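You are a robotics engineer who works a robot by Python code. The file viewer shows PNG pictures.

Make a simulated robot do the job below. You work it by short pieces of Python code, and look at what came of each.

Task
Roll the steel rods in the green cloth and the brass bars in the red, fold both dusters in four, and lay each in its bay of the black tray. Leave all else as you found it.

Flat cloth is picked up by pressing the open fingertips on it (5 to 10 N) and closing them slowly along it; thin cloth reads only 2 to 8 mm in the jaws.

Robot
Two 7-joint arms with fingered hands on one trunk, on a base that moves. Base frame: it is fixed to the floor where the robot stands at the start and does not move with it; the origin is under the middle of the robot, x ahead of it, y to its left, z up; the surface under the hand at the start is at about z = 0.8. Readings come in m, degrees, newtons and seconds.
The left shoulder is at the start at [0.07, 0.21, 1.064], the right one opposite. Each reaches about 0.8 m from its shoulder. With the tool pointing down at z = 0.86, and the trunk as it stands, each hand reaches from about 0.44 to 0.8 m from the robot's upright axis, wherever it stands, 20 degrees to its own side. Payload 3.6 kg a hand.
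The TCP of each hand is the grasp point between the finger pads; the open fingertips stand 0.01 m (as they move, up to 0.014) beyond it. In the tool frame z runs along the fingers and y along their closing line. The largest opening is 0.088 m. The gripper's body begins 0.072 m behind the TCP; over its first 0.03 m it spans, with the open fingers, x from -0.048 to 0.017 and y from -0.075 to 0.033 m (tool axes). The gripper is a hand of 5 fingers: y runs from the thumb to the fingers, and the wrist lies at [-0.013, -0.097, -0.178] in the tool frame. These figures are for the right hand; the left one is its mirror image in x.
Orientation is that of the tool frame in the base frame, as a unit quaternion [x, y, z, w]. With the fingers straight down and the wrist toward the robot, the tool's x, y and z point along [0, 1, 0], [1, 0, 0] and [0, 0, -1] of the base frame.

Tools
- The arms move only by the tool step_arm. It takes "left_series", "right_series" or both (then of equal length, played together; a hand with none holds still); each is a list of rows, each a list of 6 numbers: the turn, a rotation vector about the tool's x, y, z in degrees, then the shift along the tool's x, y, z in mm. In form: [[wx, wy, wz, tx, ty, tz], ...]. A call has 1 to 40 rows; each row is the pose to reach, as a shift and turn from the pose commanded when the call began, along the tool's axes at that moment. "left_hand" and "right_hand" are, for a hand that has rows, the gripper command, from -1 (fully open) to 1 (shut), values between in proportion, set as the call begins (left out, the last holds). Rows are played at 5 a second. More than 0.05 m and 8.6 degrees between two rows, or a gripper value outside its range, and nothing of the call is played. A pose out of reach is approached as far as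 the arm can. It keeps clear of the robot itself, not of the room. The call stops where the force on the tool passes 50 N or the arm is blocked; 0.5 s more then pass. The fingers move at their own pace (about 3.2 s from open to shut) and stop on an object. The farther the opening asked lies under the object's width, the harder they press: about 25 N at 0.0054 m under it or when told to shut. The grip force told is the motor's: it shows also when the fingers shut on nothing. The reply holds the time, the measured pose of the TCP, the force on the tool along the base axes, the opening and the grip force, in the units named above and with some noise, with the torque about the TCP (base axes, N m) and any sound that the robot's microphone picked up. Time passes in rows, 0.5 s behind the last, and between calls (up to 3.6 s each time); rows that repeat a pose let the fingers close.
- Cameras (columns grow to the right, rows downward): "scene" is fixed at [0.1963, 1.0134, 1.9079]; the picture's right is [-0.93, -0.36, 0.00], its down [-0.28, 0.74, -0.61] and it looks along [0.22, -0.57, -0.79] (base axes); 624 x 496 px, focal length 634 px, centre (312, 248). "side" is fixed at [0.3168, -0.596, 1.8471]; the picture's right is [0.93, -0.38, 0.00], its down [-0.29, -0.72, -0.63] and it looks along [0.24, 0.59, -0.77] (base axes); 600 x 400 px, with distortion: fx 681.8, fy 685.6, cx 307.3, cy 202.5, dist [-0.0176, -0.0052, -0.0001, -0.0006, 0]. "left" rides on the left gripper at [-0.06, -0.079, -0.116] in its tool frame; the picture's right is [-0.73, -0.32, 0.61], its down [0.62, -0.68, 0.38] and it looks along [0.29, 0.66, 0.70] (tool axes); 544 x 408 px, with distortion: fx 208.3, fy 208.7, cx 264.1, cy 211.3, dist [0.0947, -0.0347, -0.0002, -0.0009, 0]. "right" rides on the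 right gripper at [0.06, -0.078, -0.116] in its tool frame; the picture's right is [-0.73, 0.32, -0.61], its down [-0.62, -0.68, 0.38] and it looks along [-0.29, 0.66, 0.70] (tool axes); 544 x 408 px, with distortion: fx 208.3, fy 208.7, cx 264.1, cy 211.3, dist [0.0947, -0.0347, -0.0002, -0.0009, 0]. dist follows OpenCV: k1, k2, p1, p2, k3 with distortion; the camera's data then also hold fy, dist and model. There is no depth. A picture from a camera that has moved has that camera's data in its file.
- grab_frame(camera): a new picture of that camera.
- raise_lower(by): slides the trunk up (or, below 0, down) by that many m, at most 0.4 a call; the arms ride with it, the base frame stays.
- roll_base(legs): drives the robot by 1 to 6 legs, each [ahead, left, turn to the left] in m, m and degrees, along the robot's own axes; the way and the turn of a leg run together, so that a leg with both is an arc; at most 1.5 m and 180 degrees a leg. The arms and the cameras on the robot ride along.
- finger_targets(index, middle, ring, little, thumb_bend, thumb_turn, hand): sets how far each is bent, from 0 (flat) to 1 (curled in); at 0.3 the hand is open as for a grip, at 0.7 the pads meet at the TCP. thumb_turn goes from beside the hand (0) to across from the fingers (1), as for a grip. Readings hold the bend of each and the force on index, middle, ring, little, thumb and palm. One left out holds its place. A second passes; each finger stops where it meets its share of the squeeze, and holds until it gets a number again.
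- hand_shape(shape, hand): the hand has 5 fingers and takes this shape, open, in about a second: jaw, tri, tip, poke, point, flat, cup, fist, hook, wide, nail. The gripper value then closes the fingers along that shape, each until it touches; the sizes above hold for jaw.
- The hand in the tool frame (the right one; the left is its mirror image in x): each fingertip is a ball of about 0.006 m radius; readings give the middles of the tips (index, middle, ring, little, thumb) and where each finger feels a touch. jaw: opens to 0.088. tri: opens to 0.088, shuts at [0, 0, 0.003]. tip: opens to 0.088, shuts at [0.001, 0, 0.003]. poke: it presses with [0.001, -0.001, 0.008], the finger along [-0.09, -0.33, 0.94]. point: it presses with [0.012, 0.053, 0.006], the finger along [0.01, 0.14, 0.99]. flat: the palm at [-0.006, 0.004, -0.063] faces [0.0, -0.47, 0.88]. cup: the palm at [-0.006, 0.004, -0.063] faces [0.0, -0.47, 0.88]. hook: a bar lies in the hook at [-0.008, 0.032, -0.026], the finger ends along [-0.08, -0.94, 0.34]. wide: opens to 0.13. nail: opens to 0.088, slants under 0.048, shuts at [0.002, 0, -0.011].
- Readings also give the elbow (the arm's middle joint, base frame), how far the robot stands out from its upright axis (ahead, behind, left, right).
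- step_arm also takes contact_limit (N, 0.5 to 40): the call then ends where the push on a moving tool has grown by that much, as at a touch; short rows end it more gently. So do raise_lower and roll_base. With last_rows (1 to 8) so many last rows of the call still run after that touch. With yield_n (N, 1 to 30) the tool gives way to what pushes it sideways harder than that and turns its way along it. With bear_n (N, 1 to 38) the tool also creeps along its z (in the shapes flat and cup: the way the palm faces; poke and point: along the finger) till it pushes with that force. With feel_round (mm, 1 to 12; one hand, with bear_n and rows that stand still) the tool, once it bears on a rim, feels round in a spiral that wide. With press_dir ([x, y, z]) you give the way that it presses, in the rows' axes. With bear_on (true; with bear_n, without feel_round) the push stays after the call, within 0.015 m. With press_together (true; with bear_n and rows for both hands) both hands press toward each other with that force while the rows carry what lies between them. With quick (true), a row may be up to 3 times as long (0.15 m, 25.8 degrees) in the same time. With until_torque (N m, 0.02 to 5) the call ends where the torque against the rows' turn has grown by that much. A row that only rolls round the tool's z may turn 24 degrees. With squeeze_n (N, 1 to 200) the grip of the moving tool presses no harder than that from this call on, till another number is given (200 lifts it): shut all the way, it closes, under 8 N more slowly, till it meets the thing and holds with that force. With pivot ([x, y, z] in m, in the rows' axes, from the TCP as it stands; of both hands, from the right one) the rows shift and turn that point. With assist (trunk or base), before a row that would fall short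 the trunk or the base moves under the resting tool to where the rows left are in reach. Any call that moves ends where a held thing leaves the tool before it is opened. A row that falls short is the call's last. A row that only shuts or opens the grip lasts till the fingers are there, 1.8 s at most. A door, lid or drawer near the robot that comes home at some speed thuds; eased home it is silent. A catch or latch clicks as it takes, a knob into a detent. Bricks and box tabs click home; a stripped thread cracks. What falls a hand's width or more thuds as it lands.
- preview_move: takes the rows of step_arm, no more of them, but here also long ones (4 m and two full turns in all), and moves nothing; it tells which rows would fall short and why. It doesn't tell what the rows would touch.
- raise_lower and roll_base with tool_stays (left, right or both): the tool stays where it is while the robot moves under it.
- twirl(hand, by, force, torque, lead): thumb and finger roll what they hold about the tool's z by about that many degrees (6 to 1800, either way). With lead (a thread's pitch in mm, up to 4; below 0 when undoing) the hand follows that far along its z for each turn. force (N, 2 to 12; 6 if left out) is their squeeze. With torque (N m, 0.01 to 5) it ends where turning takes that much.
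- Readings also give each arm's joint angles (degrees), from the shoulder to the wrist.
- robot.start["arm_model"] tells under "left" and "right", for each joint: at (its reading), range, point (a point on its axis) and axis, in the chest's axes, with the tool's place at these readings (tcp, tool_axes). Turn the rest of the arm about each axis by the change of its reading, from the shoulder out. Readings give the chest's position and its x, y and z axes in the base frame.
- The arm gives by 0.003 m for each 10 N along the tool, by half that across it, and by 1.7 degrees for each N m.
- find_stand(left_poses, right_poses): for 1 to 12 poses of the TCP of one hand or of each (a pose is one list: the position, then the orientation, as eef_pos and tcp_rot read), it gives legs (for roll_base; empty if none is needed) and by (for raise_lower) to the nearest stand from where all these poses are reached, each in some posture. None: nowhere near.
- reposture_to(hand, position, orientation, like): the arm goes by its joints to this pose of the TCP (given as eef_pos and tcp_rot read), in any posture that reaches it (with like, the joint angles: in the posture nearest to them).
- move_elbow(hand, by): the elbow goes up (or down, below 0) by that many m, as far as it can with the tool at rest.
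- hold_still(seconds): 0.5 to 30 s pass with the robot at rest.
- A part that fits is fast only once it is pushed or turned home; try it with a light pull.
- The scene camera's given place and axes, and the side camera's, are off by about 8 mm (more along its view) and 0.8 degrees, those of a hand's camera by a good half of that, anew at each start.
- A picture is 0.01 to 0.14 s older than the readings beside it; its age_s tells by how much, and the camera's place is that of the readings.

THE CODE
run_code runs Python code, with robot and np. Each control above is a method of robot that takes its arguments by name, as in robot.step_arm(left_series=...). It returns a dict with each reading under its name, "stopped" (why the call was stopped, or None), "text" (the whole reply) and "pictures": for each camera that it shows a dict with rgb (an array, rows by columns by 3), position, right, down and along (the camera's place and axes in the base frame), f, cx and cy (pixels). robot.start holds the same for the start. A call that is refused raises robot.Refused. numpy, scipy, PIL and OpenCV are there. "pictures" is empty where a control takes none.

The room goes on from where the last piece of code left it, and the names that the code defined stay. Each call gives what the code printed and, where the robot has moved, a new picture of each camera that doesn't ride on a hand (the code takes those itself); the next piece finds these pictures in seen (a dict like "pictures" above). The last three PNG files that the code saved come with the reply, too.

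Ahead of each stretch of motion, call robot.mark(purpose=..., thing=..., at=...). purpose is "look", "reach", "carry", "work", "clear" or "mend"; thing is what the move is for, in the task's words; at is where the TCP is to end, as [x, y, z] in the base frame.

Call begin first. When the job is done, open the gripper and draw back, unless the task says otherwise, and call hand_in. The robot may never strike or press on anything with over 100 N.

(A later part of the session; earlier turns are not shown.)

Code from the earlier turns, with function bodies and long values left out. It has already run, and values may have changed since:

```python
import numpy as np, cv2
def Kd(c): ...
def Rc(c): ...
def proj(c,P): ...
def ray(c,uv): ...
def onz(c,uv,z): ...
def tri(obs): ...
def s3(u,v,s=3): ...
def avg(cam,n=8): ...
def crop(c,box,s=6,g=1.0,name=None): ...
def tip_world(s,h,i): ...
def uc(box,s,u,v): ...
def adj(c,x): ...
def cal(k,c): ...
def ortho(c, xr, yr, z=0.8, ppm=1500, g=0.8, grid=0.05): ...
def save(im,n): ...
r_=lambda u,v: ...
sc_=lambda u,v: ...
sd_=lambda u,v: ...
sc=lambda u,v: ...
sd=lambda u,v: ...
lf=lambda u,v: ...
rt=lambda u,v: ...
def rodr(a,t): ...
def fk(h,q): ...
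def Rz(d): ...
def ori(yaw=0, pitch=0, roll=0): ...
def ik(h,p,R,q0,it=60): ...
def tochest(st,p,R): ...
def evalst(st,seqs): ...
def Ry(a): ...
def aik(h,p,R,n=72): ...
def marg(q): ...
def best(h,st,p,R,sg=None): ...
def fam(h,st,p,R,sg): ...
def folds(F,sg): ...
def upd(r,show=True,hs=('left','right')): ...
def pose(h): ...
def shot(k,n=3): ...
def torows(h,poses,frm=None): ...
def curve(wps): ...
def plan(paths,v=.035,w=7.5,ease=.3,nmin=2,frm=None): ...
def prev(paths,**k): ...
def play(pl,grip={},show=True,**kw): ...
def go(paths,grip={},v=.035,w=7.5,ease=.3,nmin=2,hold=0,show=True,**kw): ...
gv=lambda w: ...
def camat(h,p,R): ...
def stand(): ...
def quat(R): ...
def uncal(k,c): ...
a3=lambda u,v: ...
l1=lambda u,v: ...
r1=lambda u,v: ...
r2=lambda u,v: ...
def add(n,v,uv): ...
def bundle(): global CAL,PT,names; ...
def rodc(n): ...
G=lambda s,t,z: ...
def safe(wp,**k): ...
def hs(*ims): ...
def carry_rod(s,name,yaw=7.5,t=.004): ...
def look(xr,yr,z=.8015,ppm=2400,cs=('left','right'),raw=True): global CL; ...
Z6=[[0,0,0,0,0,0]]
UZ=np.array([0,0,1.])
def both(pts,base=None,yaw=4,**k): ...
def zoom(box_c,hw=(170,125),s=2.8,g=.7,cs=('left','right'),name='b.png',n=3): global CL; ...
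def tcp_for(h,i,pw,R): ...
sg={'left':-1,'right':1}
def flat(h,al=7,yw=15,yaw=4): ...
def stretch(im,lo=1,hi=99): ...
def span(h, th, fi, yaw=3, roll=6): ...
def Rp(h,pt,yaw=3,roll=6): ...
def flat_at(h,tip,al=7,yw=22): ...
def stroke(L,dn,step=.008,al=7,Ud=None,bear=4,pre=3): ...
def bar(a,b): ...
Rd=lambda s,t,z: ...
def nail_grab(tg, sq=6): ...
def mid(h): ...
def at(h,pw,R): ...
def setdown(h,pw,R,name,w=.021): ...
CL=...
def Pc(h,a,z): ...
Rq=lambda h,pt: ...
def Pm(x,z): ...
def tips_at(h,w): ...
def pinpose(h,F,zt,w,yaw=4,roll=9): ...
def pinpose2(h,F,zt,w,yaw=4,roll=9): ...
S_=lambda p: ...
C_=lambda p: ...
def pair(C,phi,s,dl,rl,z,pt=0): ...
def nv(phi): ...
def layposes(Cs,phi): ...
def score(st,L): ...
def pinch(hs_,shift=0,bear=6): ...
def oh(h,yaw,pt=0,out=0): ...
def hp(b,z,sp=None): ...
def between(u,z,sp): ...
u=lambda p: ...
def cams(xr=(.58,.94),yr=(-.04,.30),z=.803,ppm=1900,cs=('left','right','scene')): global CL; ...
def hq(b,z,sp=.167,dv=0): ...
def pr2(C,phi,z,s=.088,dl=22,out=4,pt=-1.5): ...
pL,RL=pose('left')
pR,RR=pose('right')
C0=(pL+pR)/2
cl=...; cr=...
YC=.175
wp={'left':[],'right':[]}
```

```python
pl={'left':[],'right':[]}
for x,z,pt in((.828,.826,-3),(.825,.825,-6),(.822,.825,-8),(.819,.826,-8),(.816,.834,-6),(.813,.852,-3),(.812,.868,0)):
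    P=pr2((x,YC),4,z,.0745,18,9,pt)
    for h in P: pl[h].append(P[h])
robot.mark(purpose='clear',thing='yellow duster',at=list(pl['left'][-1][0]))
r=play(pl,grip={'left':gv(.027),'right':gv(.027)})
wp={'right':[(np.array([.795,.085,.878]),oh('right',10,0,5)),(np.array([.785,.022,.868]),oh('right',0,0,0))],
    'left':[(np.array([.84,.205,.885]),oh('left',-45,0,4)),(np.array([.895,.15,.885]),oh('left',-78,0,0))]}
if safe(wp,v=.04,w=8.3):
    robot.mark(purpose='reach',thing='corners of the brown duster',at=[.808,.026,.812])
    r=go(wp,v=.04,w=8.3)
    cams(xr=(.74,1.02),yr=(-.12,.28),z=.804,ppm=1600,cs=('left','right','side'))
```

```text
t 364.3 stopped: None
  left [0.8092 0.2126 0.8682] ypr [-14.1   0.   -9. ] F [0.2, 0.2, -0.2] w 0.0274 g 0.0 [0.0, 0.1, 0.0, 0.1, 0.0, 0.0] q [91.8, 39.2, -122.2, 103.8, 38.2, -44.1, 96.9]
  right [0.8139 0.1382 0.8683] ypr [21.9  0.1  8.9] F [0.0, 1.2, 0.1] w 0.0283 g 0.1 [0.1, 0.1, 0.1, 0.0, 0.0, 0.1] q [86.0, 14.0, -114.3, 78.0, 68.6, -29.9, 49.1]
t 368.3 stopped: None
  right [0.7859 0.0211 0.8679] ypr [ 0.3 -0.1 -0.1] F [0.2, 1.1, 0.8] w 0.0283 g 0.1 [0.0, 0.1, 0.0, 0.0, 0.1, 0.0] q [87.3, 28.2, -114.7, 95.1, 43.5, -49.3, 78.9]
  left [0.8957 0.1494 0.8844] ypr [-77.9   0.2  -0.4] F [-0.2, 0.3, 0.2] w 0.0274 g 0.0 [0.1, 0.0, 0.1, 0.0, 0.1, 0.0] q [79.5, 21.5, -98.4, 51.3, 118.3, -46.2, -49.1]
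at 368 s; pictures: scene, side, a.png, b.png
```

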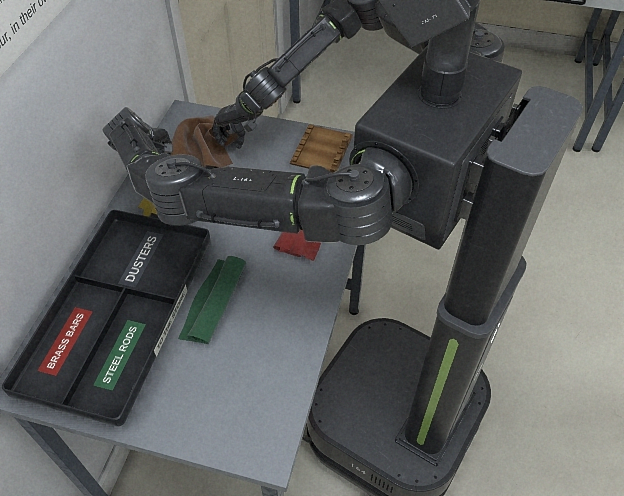

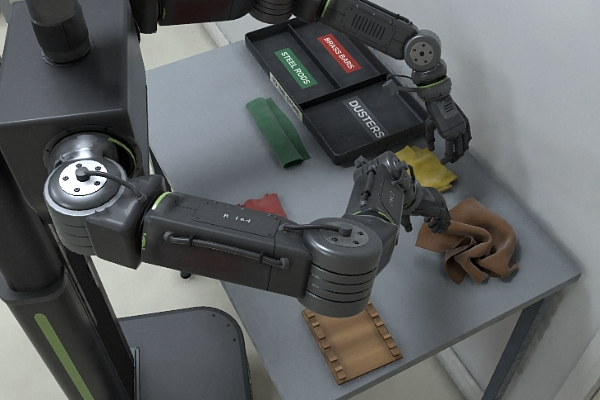

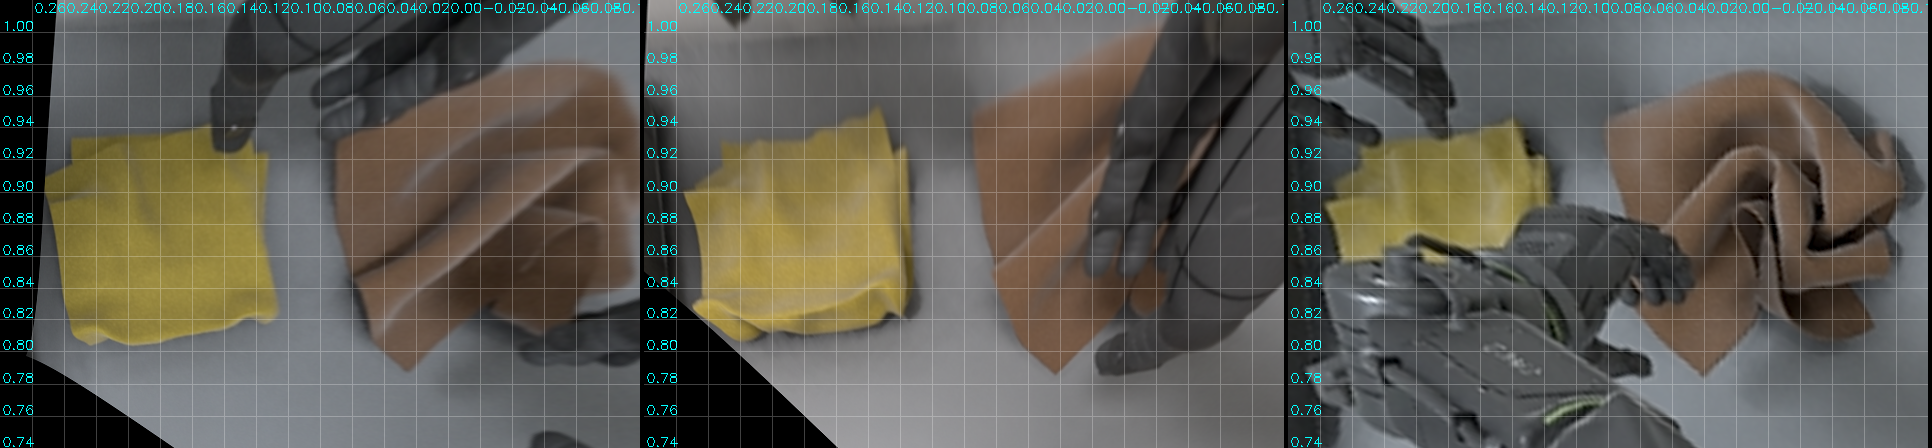

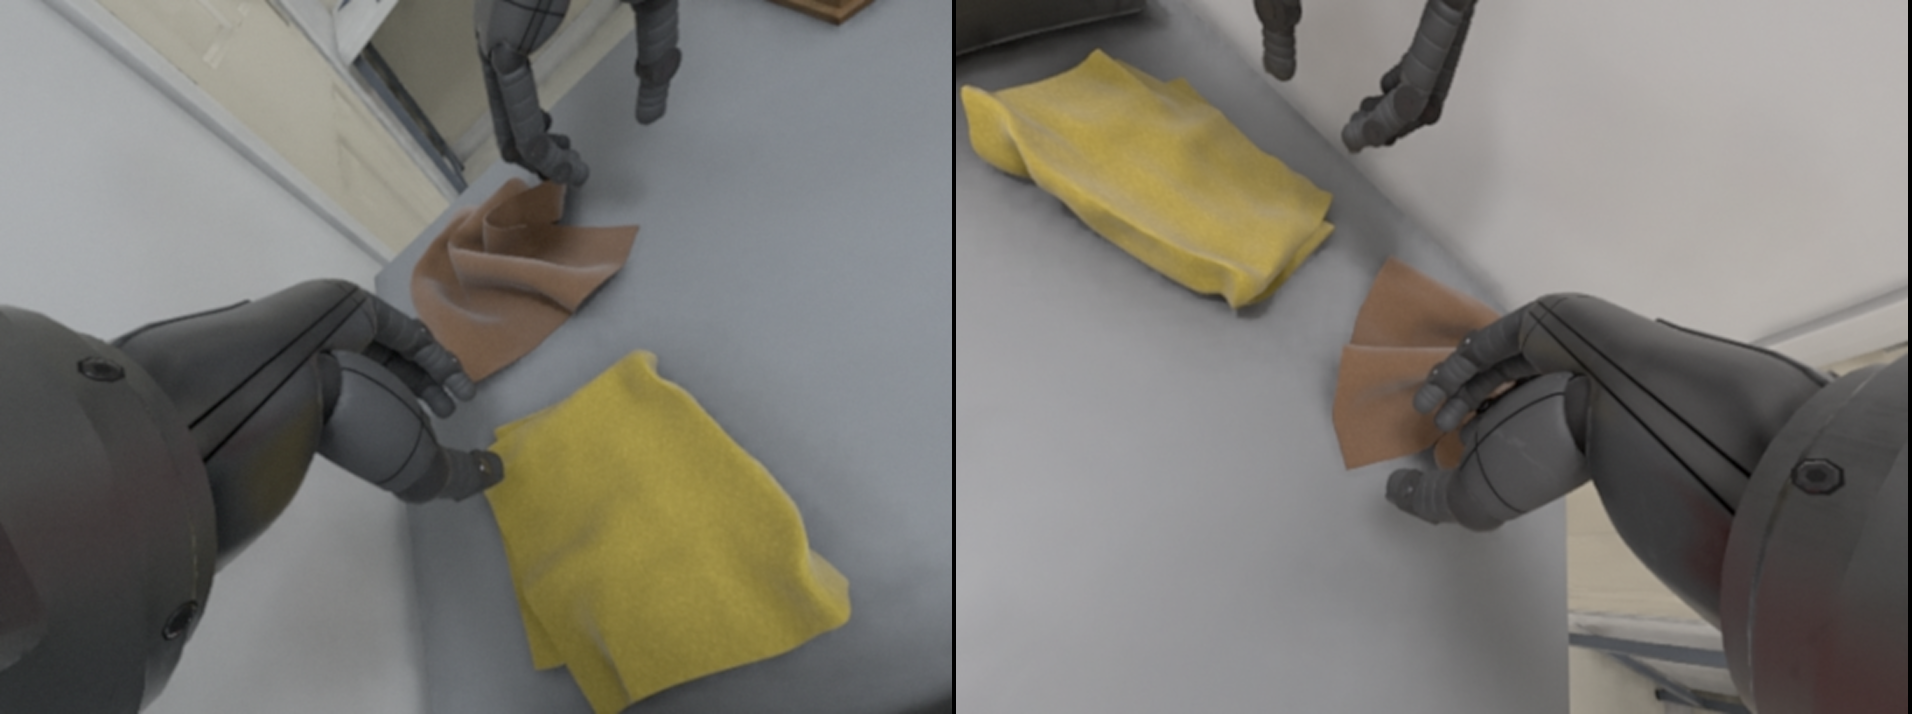

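```python
st=stand()
for phi,Mb in((40,(.712,.025)),(25,(.70,.05)),(50,(.725,.02))):
    nn,vv=nv(phi);print('phi',phi)
    for b,z in((-.05,1.075),(.13,.92),(.02,.815)):
        for h,yws in(('left',(phi-75,phi-55,phi-35)),('right',(phi,phi+20,phi+40))):
            p=np.r_[Mb,z]+nn*b-sg[h]*vv*.10
            print('  ',b,h,p.round(3),[(yw,[fam(h,st,p,oh(h,yw,pt,o),-1)[0] for pt,o in((0,0),(15,0),(15,15))]) for yw in yws])
    P=pr2(np.r_[Mb,0]+nn*.056,phi-90,.812,.076,18,9,-2);print('  second',[fam(h,st,*P[h],-1)[:2] for h in P])
print([ (yw,fam('left',st,np.array([.925,.052,.812]),oh('left',yw,pt,o),-1)[:2]) for yw in(-80,-95,-110) for pt,o in((0,0),(0,-4))])
zoom(np.array([.87,.05,.81]),hw=(120,100),s=3.8,g=.7,n=4)
```

```text
phi 40
   -0.05 left [0.609 0.069 1.075] [(-35, [19, 26, 27]), (-15, [22, 23, 24]), (5, [16, 20, 23])]
   -0.05 right [ 0.738 -0.084  1.075] [(40, [30, 22, 15]), (60, [26, 17, 7]), (80, [13, 13, -2])]
   0.13 left [0.747 0.185 0.92 ] [(-35, [28, 26, 34]), (-15, [18, 21, 30]), (5, [13, 18, 24])]
   0.13 right [0.876 0.032 0.92 ] [(40, [39, 23, -99]), (60, [26, -99, -99]), (80, [-99, -99, -99])]
   0.02 left [0.663 0.114 0.815] [(-35, [21, 24, 34]), (-15, [13, 19, 27]), (5, [9, 15, 22])]
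   0.02 right [ 0.792 -0.039  0.815] [(40, [48, 35, 25]), (60, [37, 33, -99]), (80, [21, 26, -99])]
  second [(45, array([ 67.,  22., -95.,  70.,  91., -33., -12.])), (15, array([  85.,   21., -126.,  101.,   32.,  -66.,  132.]))]
phi 25
   -0.05 left [0.612 0.119 1.075] [(-50, [11, 22, 24]), (-30, [11, 22, 19]), (-10, [14, 23, 15])]
   -0.05 right [ 0.697 -0.062  1.075] [(25, [29, 23, 20]), (45, [30, 23, 16]), (65, [27, 19, 10])]
   0.13 left [0.776 0.196 0.92 ] [(-50, [36, 31, 32]), (-30, [30, 25, 34]), (-10, [18, 22, 29])]
   0.13 right [0.86  0.014 0.92 ] [(25, [41, 29, 21]), (45, [38, 26, -99]), (65, [24, 16, -99])]
   0.02 left [0.676 0.149 0.815] [(-50, [31, 28, 38]), (-30, [19, 24, 34]), (-10, [11, 19, 28])]
   0.02 right [ 0.76  -0.032  0.815] [(25, [47, 36, 37]), (45, [47, 36, 29]), (65, [38, 33, 17])]
  second [(41, array([  72.,   18., -102.,   60.,  120.,  -39.,  -46.])), (10, array([  91.,    7., -135.,   99.,   46.,  -71.,  151.]))]
phi 50
   -0.05 left [0.616 0.046 1.075] [(-25, [24, 25, 30]), (-5, [16, 20, 28]), (15, [9, 15, 24])]
   -0.05 right [ 0.769 -0.083  1.075] [(50, [29, 20, 8]), (70, [16, 13, -4]), (90, [3, 7, -15])]
   0.13 left [0.732 0.184 0.92 ] [(-25, [23, 25, 31]), (-5, [14, 21, 28]), (15, [11, 16, 22])]
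   0.13 right [0.885 0.055 0.92 ] [(50, [31, -99, -99]), (70, [-99, -99, -99]), (90, [-99, -99, -99])]
   0.02 left [0.661 0.1   0.815] [(-25, [17, 22, 32]), (-5, [11, 18, 25]), (15, [9, 16, 18])]
   0.02 right [ 0.814 -0.029  0.815] [(50, [42, 33, -99]), (70, [26, 26, -99]), (90, [-99, -99, -99])]
  second [(47, array([ 67.,  25., -95.,  76.,  73., -31.,  13.])), (21, array([  81.,   26., -121.,  100.,   27.,  -59.,  118.]))]
[(-80, (-99, None)), (-80, (-99, None)), (-95, (-99, None)), (-95, (-99, None)), (-110, (-99, None)), (-110, (-99, None))]
left box 184 80 s 3.8
right box 120 90 s 3.8
at 368 s; pictures: b.png
```

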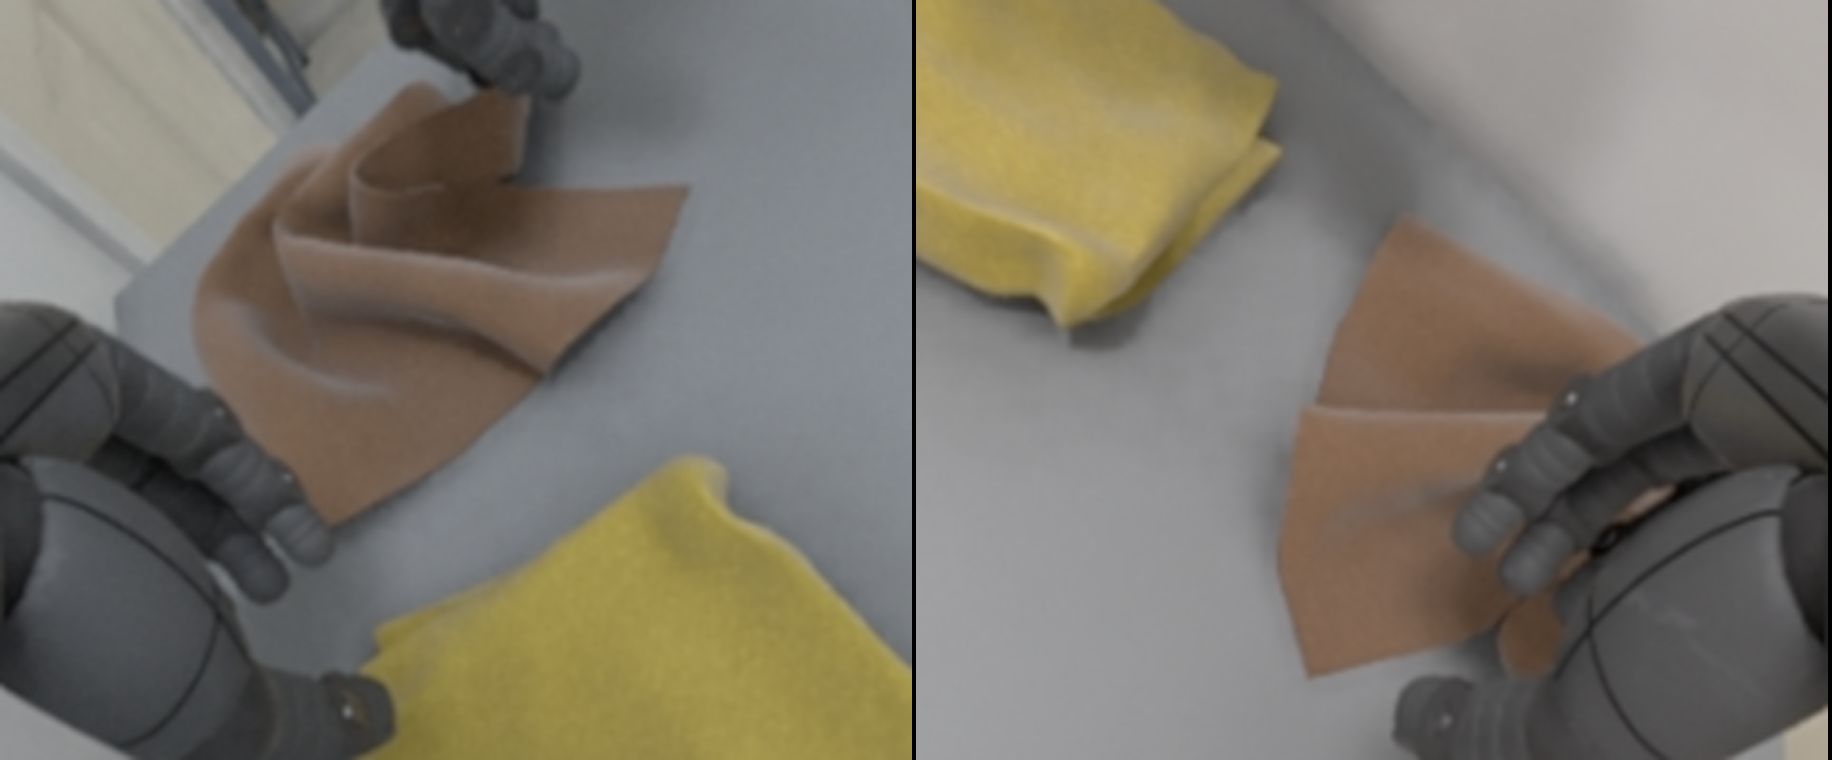

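```python
R=oh('right',-5,-2,-2)
wp={'right':[(np.array([.812,.024,.835]),R),(np.array([.8155,.024,.8125]),R)]}
if safe(wp):
    r=go(wp,nmin=5)
    r=upd(robot.step_arm(right_series=Z6*4,bear_n=6.5),hs=('right',))
    print([tip_world(r,'right',i).round(4).tolist() for i in range(5)],r['right_ft_torque'])
    zoom(np.array([.815,.024,.81]),hw=(80,65),s=5.8,g=.7,n=3)
```

```text
t 369.7 stopped: None
  right [0.8153 0.0247 0.8127] ypr [-4.9 -1.8 -2. ] F [-0.4, 0.5, 0.5] w 0.0283 g 0.0 [0.0, 0.1, 0.0, 0.1, 0.0, 0.1] q [79.7, 19.9, -115.4, 80.7, 37.5, -48.1, 84.4]
t 370.8 stopped: None
  right [0.8151 0.0247 0.8105] ypr [-4.9 -1.5 -1.9] F [-0.7, 0.8, 7.6] w 0.0288 g 0.1 [0.0, 0.0, 0.0, 0.0, 0.5, 0.0] q [79.2, 19.7, -115.3, 79.9, 37.7, -47.8, 84.0]
[[0.8354, 0.0276, 0.8081], [0.8348, 0.0137, 0.8083], [0.8334, -0.0001, 0.811], [0.8337, -0.0126, 0.8224], [0.796, 0.0272, 0.8078]] [-0.06, 0.2, -0.02]
left box 258 75 s 5.8
right box 186 187 s 5.8
at 371 s; pictures: scene, side, b.png
```

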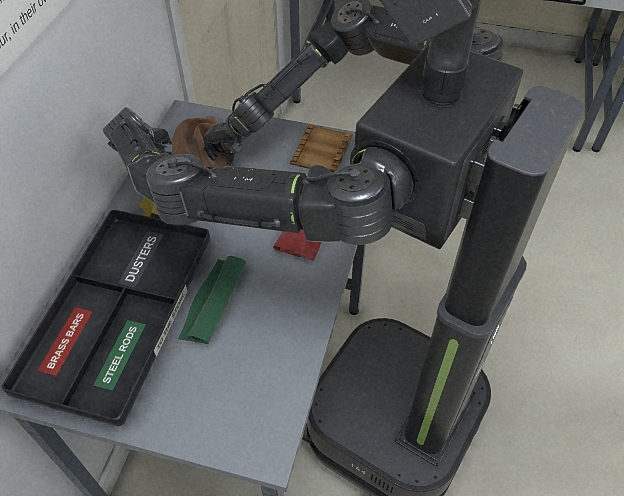

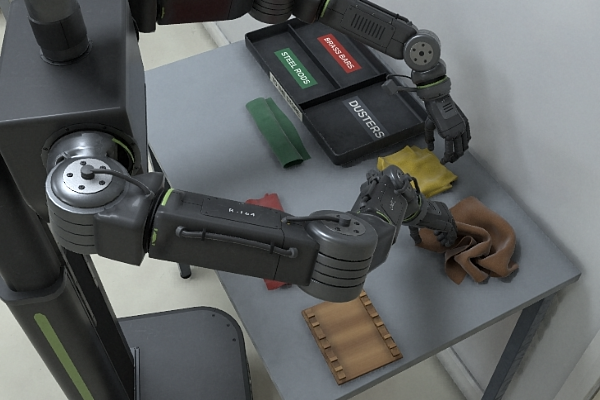

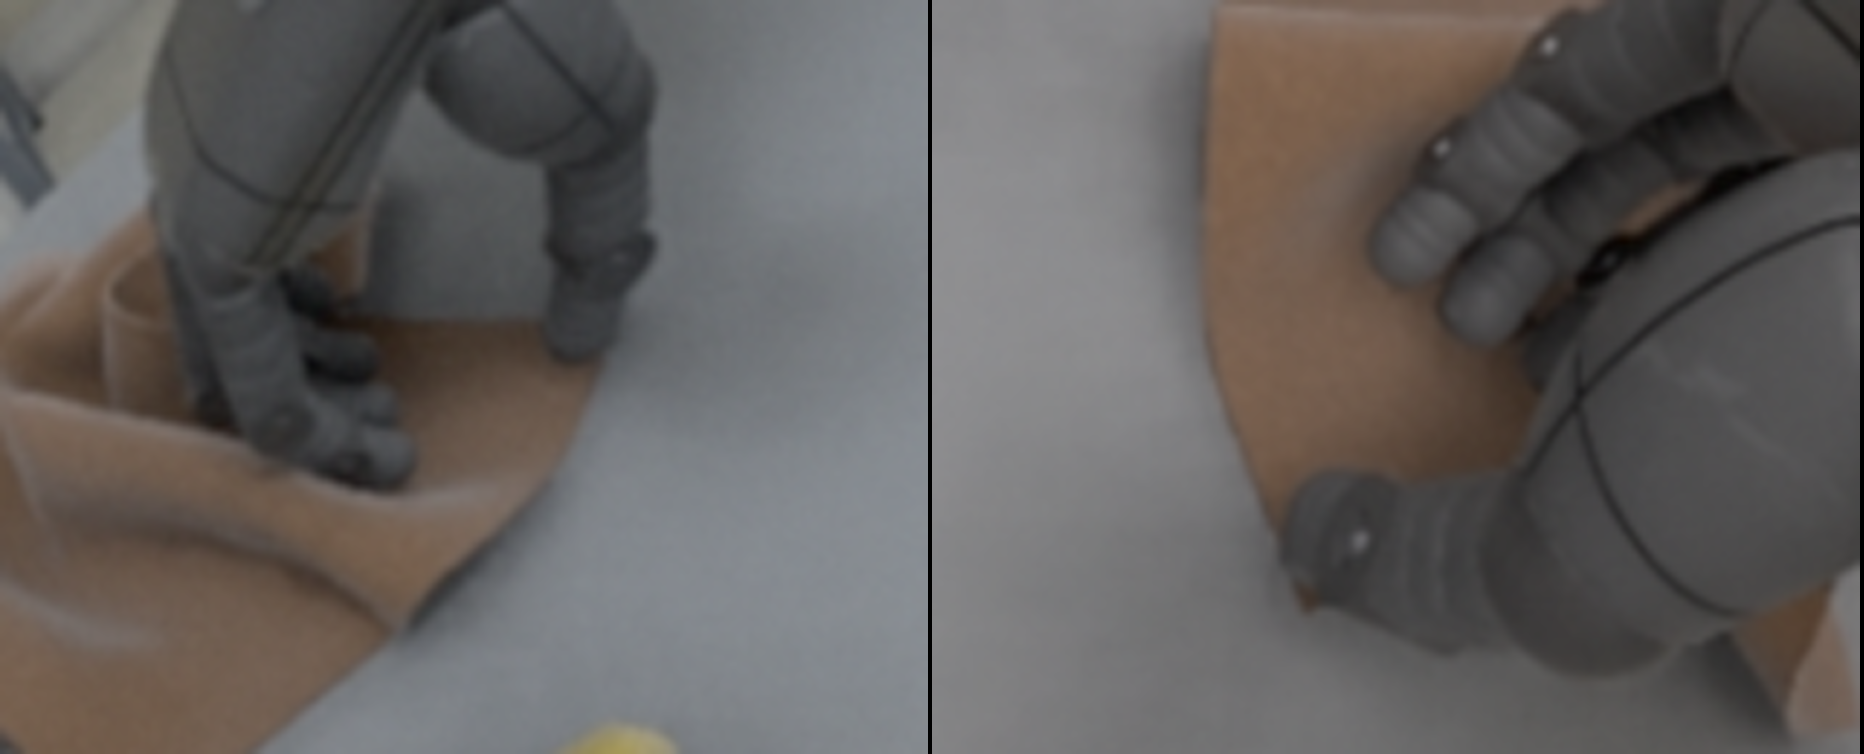

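```python
r=upd(robot.step_arm(right_series=[[1.2,0,0,0,0,0]]*10,right_hand=1,bear_n=7,squeeze_n=7),hs=('right',))
print([tip_world(r,'right',i).round(4).tolist() for i in range(5)],r['right_ft_torque'])
zoom(np.array([.815,.024,.81]),hw=(80,65),s=5.8,g=.7,n=3)
```

```text
t 372.9 stopped: None
  right [0.8158 0.0248 0.8112] ypr [-5.  -0.7 -1.9] F [-1.4, 0.9, 8.2] w 0.0 g 7.2 [0.0, 0.1, 0.1, 0.1, 0.0, 0.0] q [79.4, 19.4, -115.1, 79.2, 39.8, -47.7, 82.5]
[[0.8187, 0.0291, 0.8089], [0.8162, 0.0159, 0.8073], [0.8127, 0.0027, 0.8123], [0.8127, -0.0092, 0.822], [0.8066, 0.026, 0.8069]] [-0.06, 0.01, -0.02]
left box 258 75 s 5.8
right box 185 188 s 5.8
at 373 s; pictures: scene, side, b.png
```

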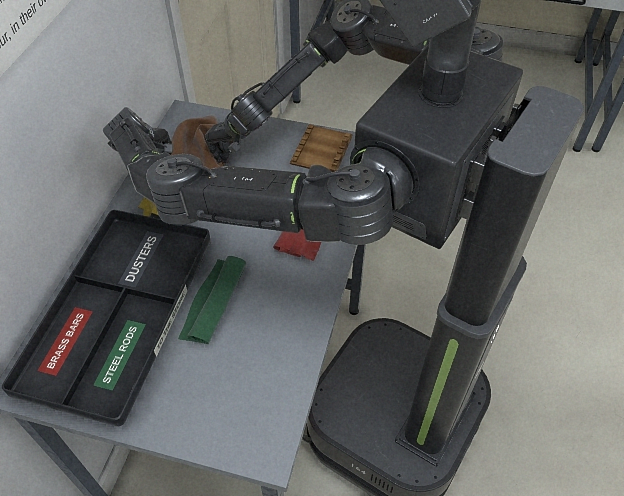

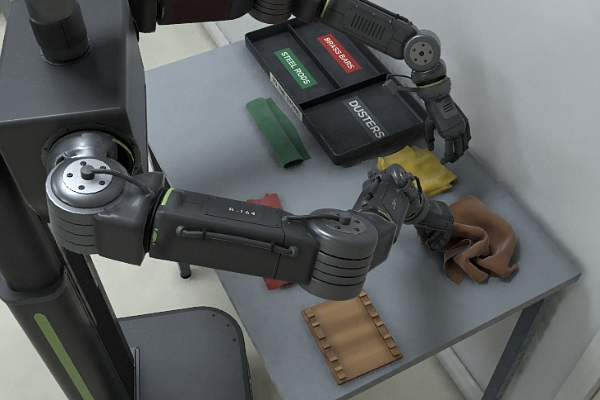

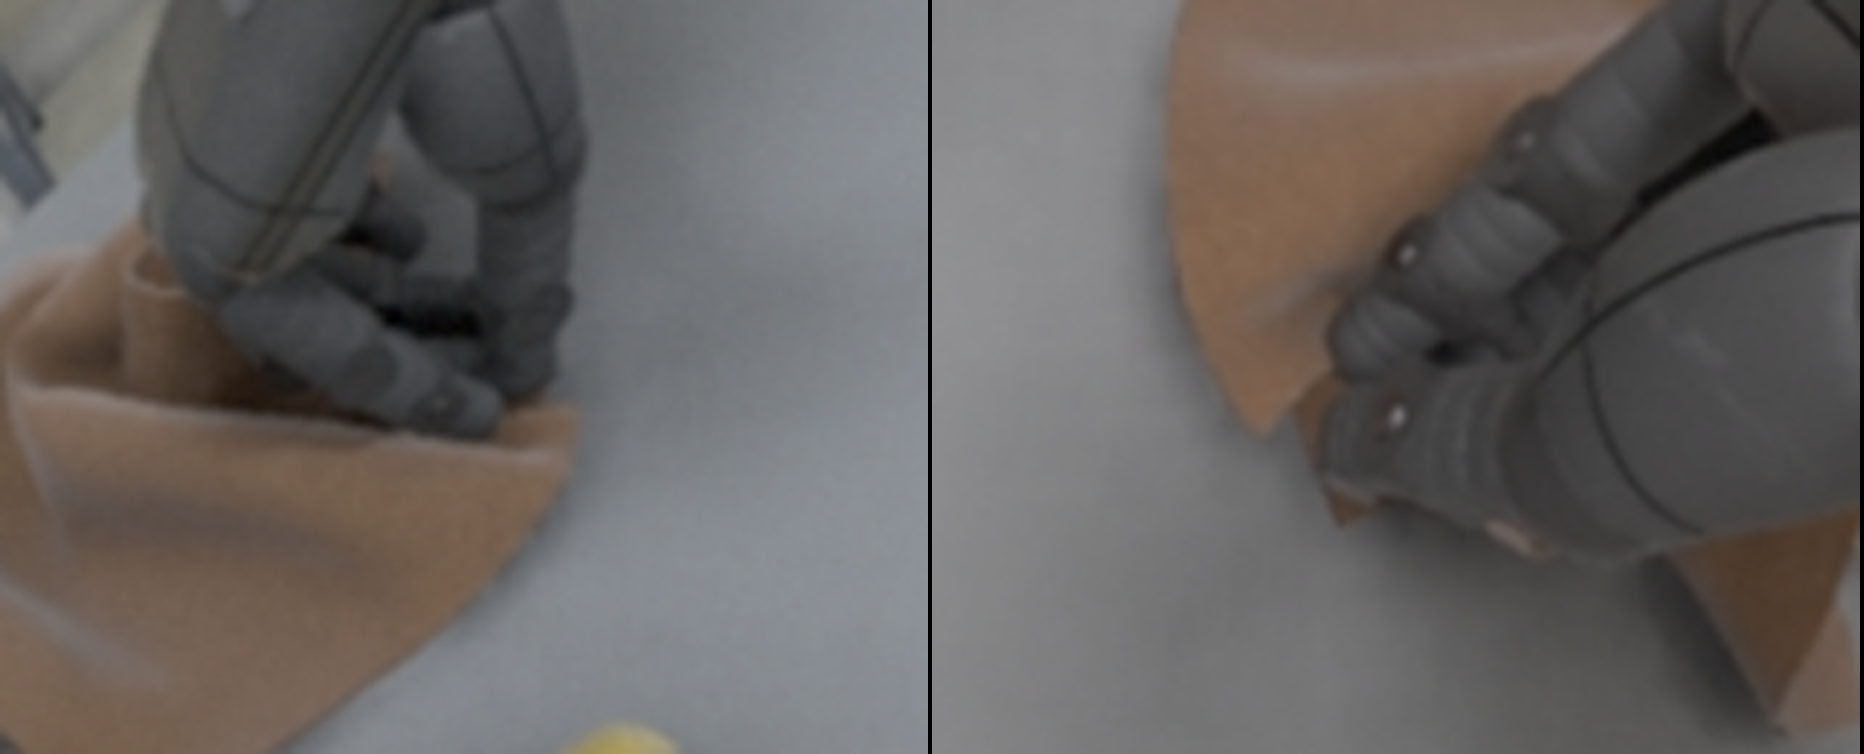

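```python
p,R=pose('right')
wp={'right':[(p+[-.003,0,.012],R),(np.array([.76,.022,.845]),oh('right',-2,0)),(np.array([.625,.012,.856]),oh('right',5,8))],
    'left':[(np.array([.893,.149,.885]),oh('left',-79)),(np.array([.875,.14,.887]),oh('left',-85)),(np.array([.83,.11,.885]),oh('left',-98))]}
if safe(wp,v=.025):
    robot.mark(purpose='work',thing='spread the brown duster',at=[.625,.012,.856])
    r=go(wp,grip={'right':1},v=.025,squeeze_n=11)
    cams(xr=(.60,.96),yr=(-.14,.18),z=.803,ppm=2000,cs=('left','right','side'))
```

```text
t 375.9 stopped: None
  right [0.6242 0.0118 0.8527] ypr [ 4.7  8.  -0.1] F [0.0, 0.7, 0.3] w 0.0 g 10.8 [0.0, 0.1, 0.0, 0.0, 0.0, 0.1] q [86.9, 42.9, -120.8, 125.1, 35.3, -59.0, 85.6]
  left [0.831 0.11  0.884] ypr [-97.5   0.4   0.3] F [0.5, -0.4, 0.3] w 0.0274 g 0.1 [0.0, 0.0, 0.0, 0.0, 0.0, 0.0] q [79.2, 20.1, -98.4, 59.5, 119.1, -50.8, -59.6]
at 376 s; pictures: scene, side, a.png, b.png
```

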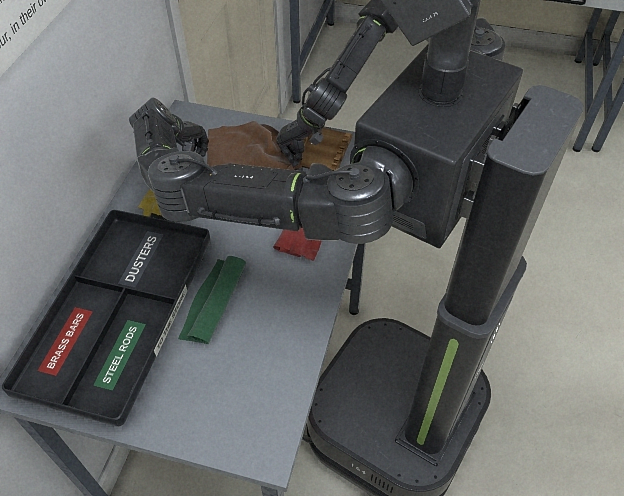

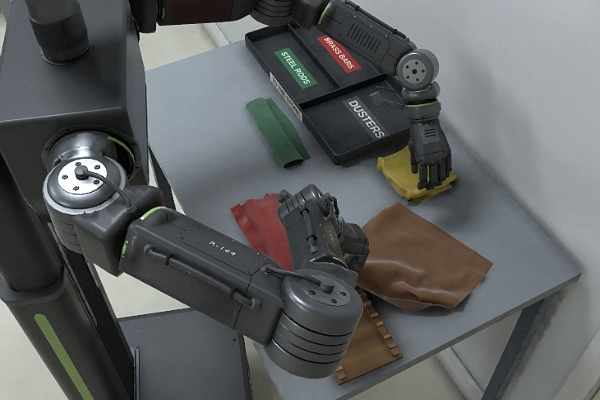

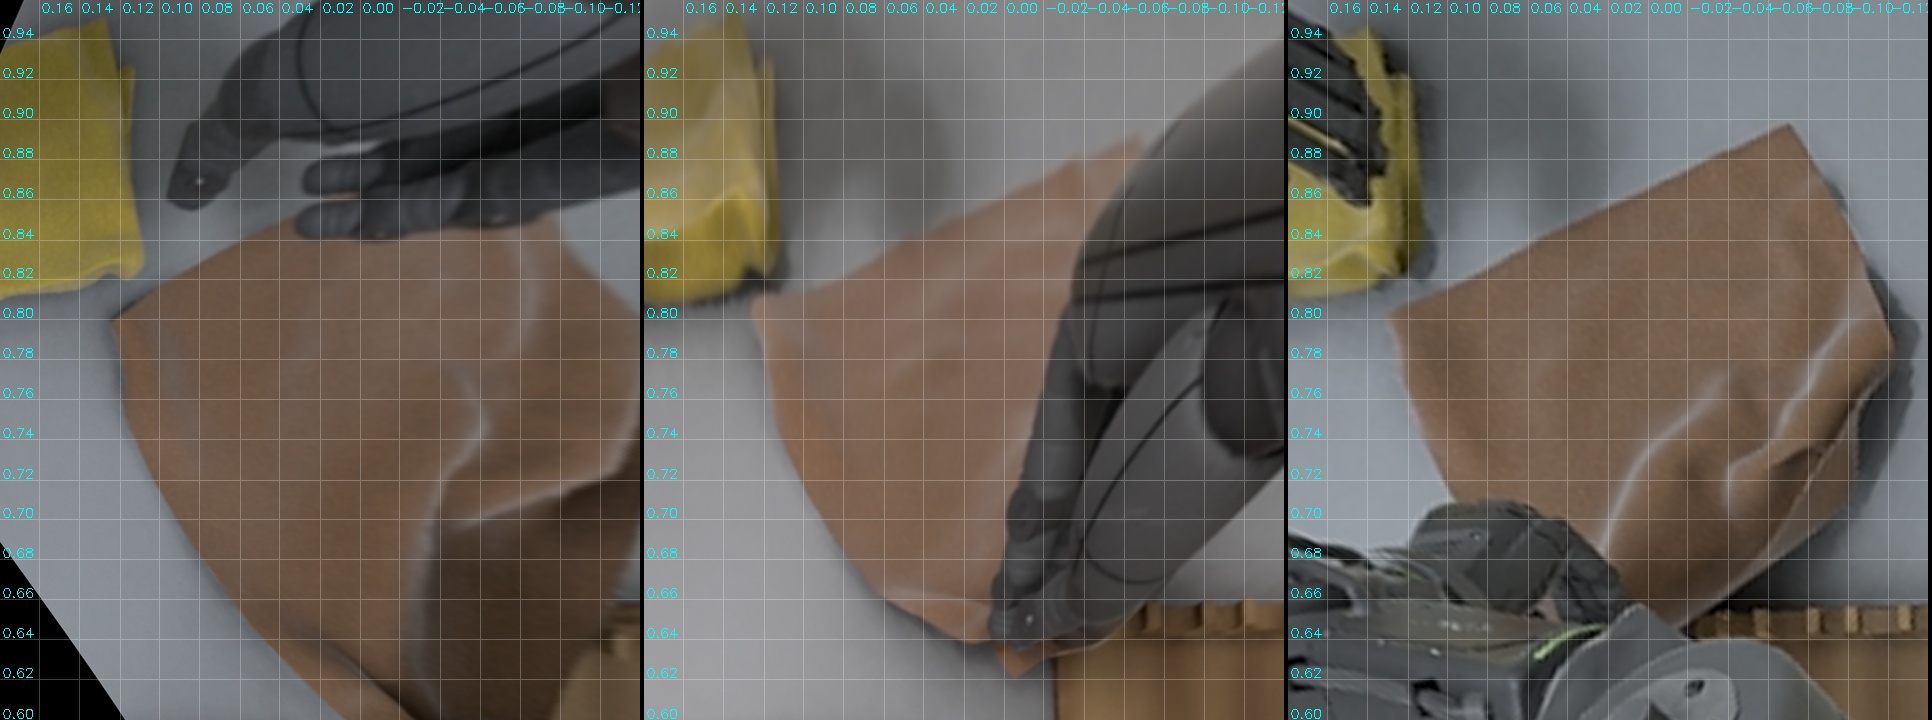

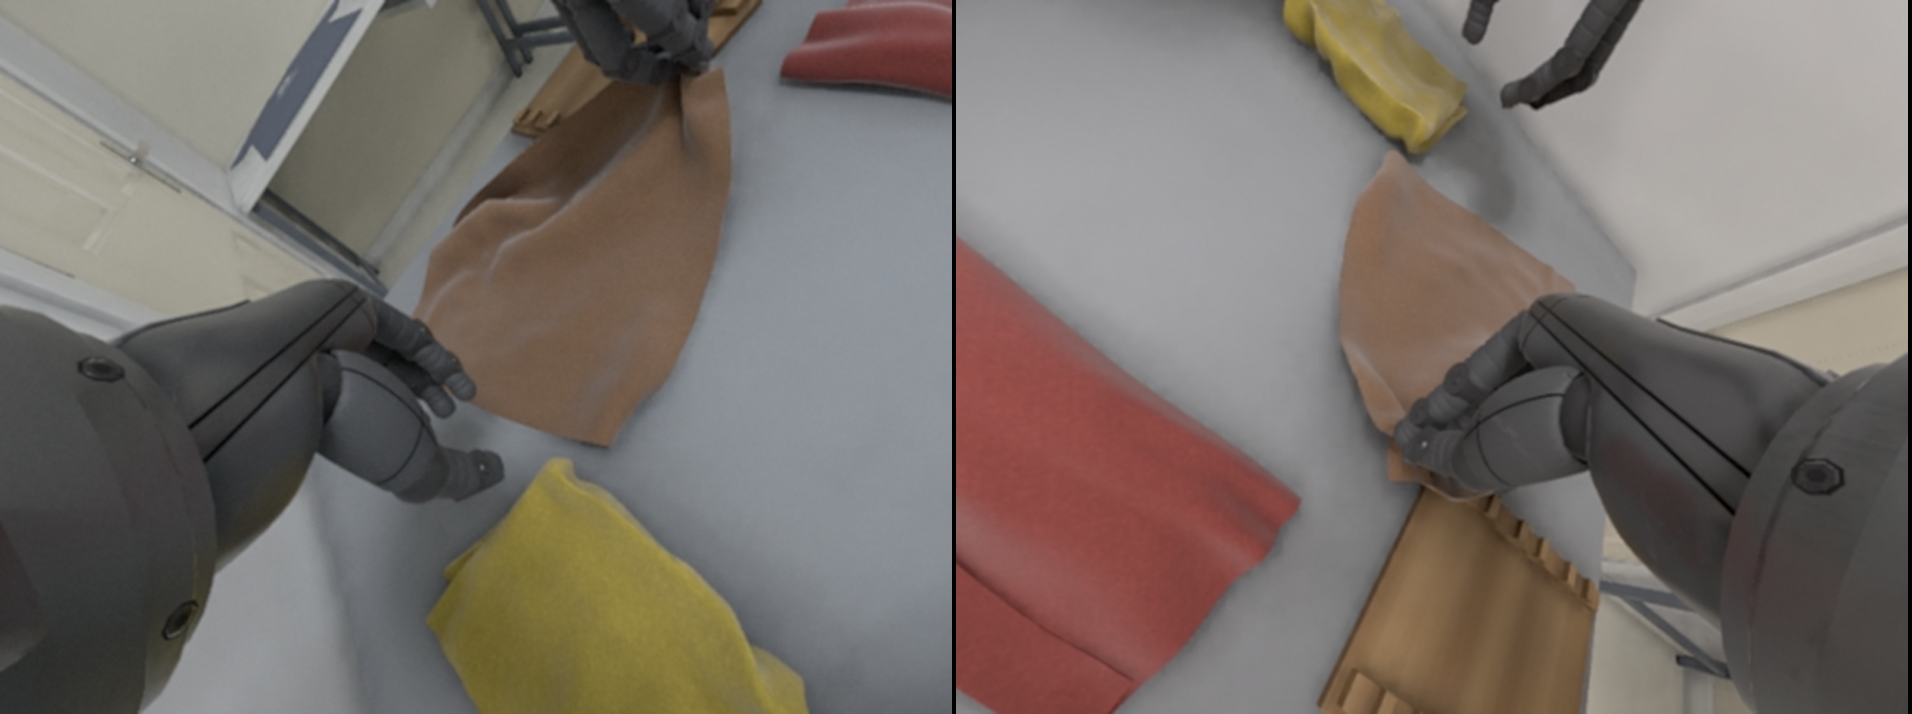

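```python
cl=CL['left'];cr=CL['right'];print(tri([(cl,u((608,447))),(cr,u((1393-956,150)))]))
R=oh('left',-115,-.5,-1.5)
wp={'left':[(np.array([.792,.100,.85]),oh('left',-112)),(np.array([.7865,.099,.828]),R),(np.array([.786,.099,.8125]),R)]}
if safe(wp,v=.025):
    robot.mark(purpose='reach',thing='corner of the brown duster',at=[.786,.099,.812])
    r=go(wp,v=.025)
    r=upd(robot.step_arm(left_series=Z6*4,bear_n=6.5),hs=('left',))
    print([tip_world(r,'left',i).round(4).tolist() for i in range(5)],r['left_ft_torque'])
    zoom(np.array([.79,.105,.81]),hw=(80,65),s=5.8,g=.7,n=3)
```

```text
(array([0.7998, 0.1248, 0.8082]), [array([-2. , -0.8]), array([-1.4, -0.4])])
t 377.5 stopped: None
  left [0.7851 0.0982 0.8131] ypr [-115.1   -0.8    1.3] F [0.1, 0.1, 0.7] w 0.0274 g 0.0 [0.0, 0.0, 0.0, 0.0, 0.0, 0.0] q [69.2, 15.1, -94.2, 53.2, 118.6, -56.1, -80.6]
t 378.5 stopped: None
  left [0.7855 0.098  0.8109] ypr [-115.1   -0.7    1.5] F [-0.8, 0.5, 7.0] w 0.0283 g 0.1 [0.1, 0.1, 0.0, 0.0, 0.0, 0.0] q [68.9, 14.6, -94.1, 52.3, 118.5, -56.2, -81.0]
[[0.773, 0.0823, 0.8074], [0.7849, 0.0766, 0.8086], [0.7979, 0.0701, 0.8128], [0.8089, 0.0629, 0.8229], [0.7938, 0.1157, 0.8083]] [0.17, -0.11, 0.05]
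left box 189 188 s 5.8
right box 176 35 s 5.8
at 379 s; pictures: scene, side, b.png
```

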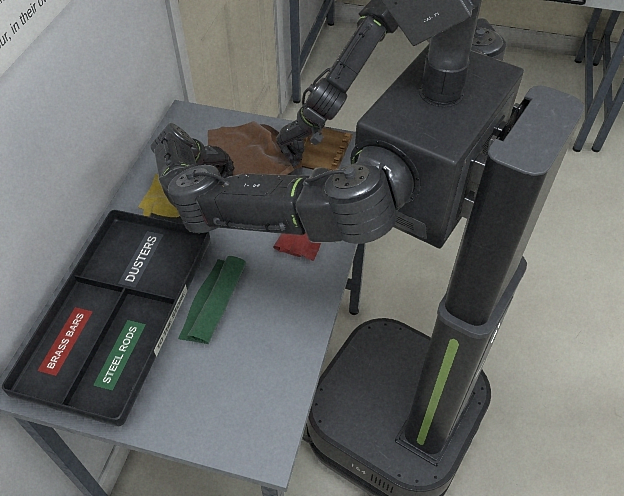

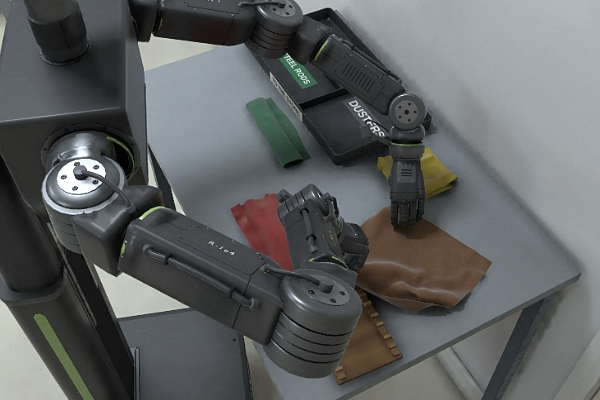

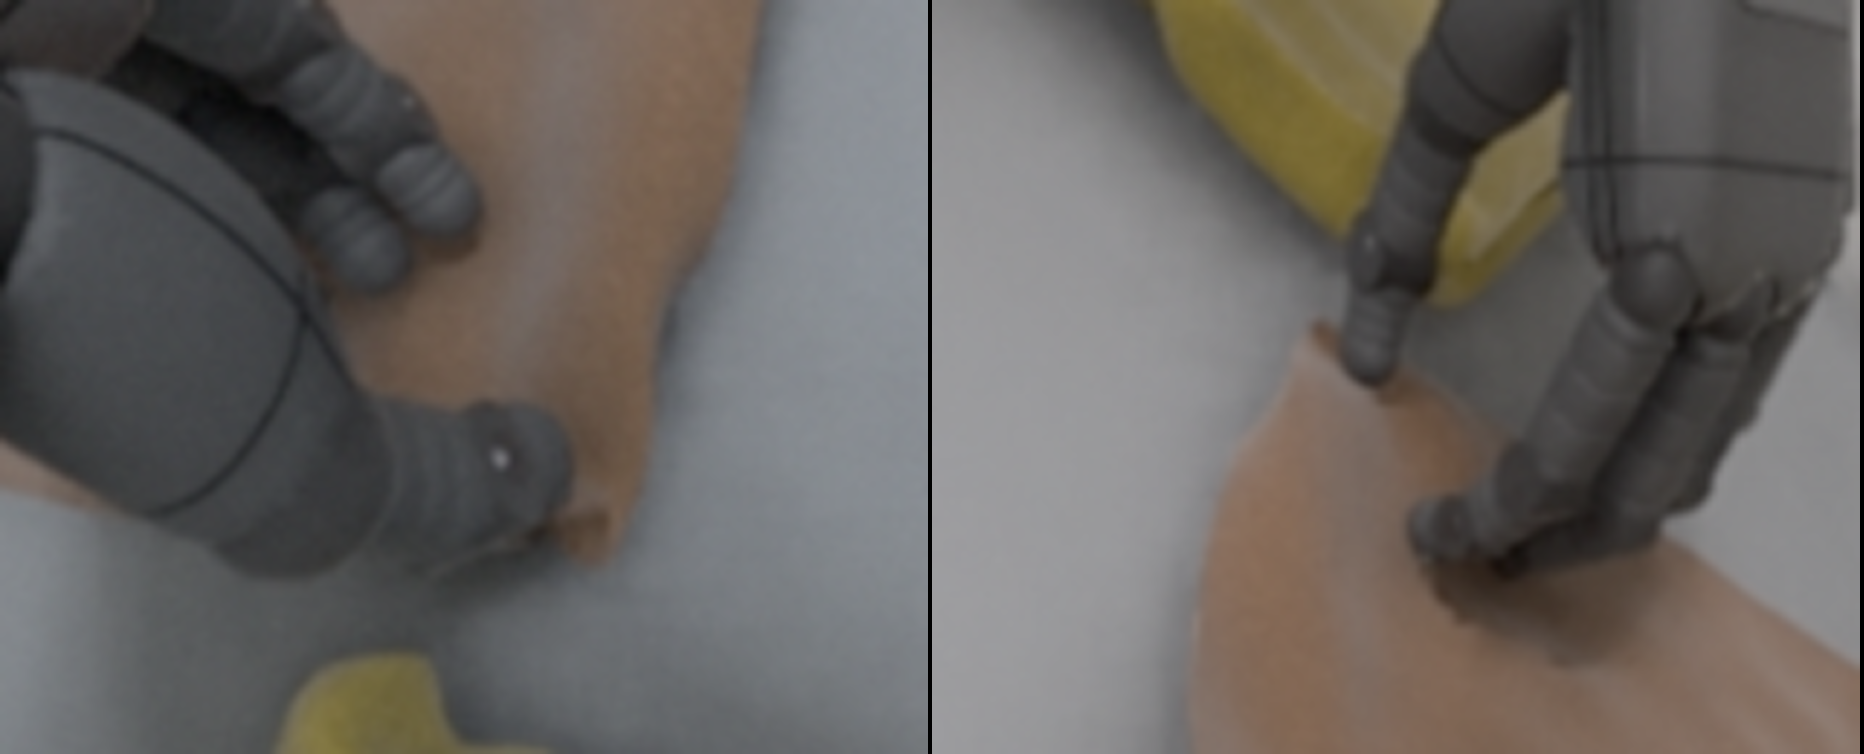

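```python
robot.mark(purpose="work", thing="brown duster: pinch second corner", at=[0.7855,0.098,0.811])
r=robot.step_arm(left_series=[[1.2,0,0,0,0,0]]*10,left_hand=1,bear_n=7,squeeze_n=7)
upd(r)
print(r['text'][:1500])
```

```text
t 380.8 stopped: None
  left [0.786  0.0986 0.8107] ypr [-115.4    0.5    1.5] F [0.0, 1.1, 5.2] w 0.0 g 6.6 [0.0, 0.0, 0.1, 0.0, 0.0, 0.0] q [69.3, 14.4, -94.6, 52.4, 117.6, -56.3, -80.2]
  right [0.624  0.012  0.8529] ypr [ 4.7  8.1 -0.2] F [0.2, 0.8, 0.4] w 0.0 g 10.7 [0.0, 0.0, 0.0, 0.0, 0.0, 0.1] q [86.9, 42.9, -120.7, 125.0, 35.5, -58.9, 85.6]
clock: 380.8
left_eef_pos: [0.786, 0.0986, 0.8107]
left_tcp_rot: [0.975, -0.22, 0.014, -0.001]
left_wrist_force: [0.0, 1.1, 5.2]
left_mean force: [0.24, 1.34, 7.02]
left_ft_torque: [0.04, 0.0, 0.0]
left_width: 0.0
left_finger_force: 6.6
left_shape: jaw
left_bend: [0.71, 0.72, 0.72, 0.72, 0.7, 1.0]
left_finger forces: [0.0, 0.0, 0.1, 0.0, 0.0, 0.0]
left_fingertips: [[-0.0051, -0.001, 0.002], [0.01, -0.0012, 0.003], [0.0231, -0.0016, -0.0009], [0.036, -0.0001, -0.01], [0.0016, -0.0031, 0.0028]]
left_joint angles: [69.3, 14.4, -94.6, 52.4, 117.6, -56.3, -80.2]
left_elbow: [0.647, 0.384, 1.094]
right_eef_pos: [0.624, 0.012, 0.8529]
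right_tcp_rot: [0.676, 0.734, -0.053, -0.047]
right_wrist_force: [0.2, 0.8, 0.4]
right_mean force: [0.22, 0.66, 0.26]
right_ft_torque: [-0.1, 0.03, -0.02]
right_width: 0.0
right_finger_force: 10.7
right_shape: jaw
right_bend: [0.71, 0.71, 0.72, 0.72, 0.7, 1.0]
right_finger forces: [0.0, 0.0, 0.0, 0.0, 0.0, 0.1]
right_fingertips: [[0.0072, -0.0012, 0.0033], [-0.0098, 0.0015, 0.0053], [-0.0223, -0.0011, -0.0004], [-0.0345, 0.0, -0.0097], [0.0005, -0.003, 0.0023]]
right_joint angles: [86.9, 42.9, -120.7, 125.0, 35.5, -58.9, 85.6]
right_elbow: [0.458, -0.249, 1.176]
left joints allow a turn about the tool's z of: [20.0, -30.0]
trunk travel left (down, up): [-0.739, 0.201]
robot x, y, heading: [0.2412, 0.2143, -13.0]
stands out: [0.63, 0.27, 0.33, 0.47]
chest position: [0.2471, 0.2102, 1.204]
chest axes: [[0.9749, -0.2227, -0.0024], [0.2227, 0.9749, 0.0003]
at 381 s; pictures: scene, side
```

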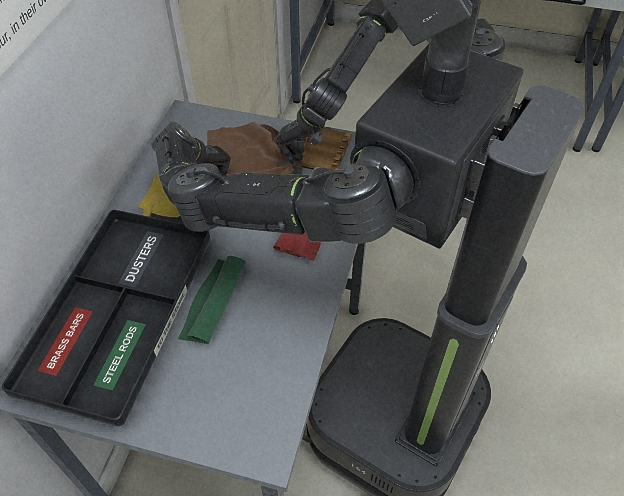

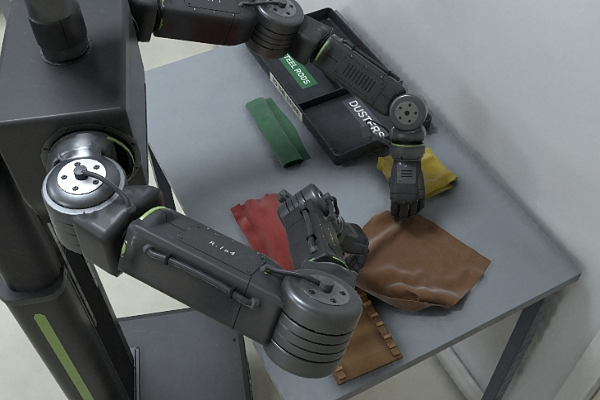

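```python
zoom(pose('left')[0],hw=(150,120),s=3.0)
CL={k:shot(k) for k in ('left','right','side','scene')}
save(hs(*[ortho(CL[k],(.55,.98),(-.2,.2),z=.803,ppm=1500,grid=.02) for k in ('side','scene','left')]),'a.png')
print(stand())
```

```text
left box 116 123 s 3.0
right box 108 0 s 3.0
(0.2412, 0.2143, -13.0, 0.14039999999999986)
at 381 s; pictures: b.png, a.png
```

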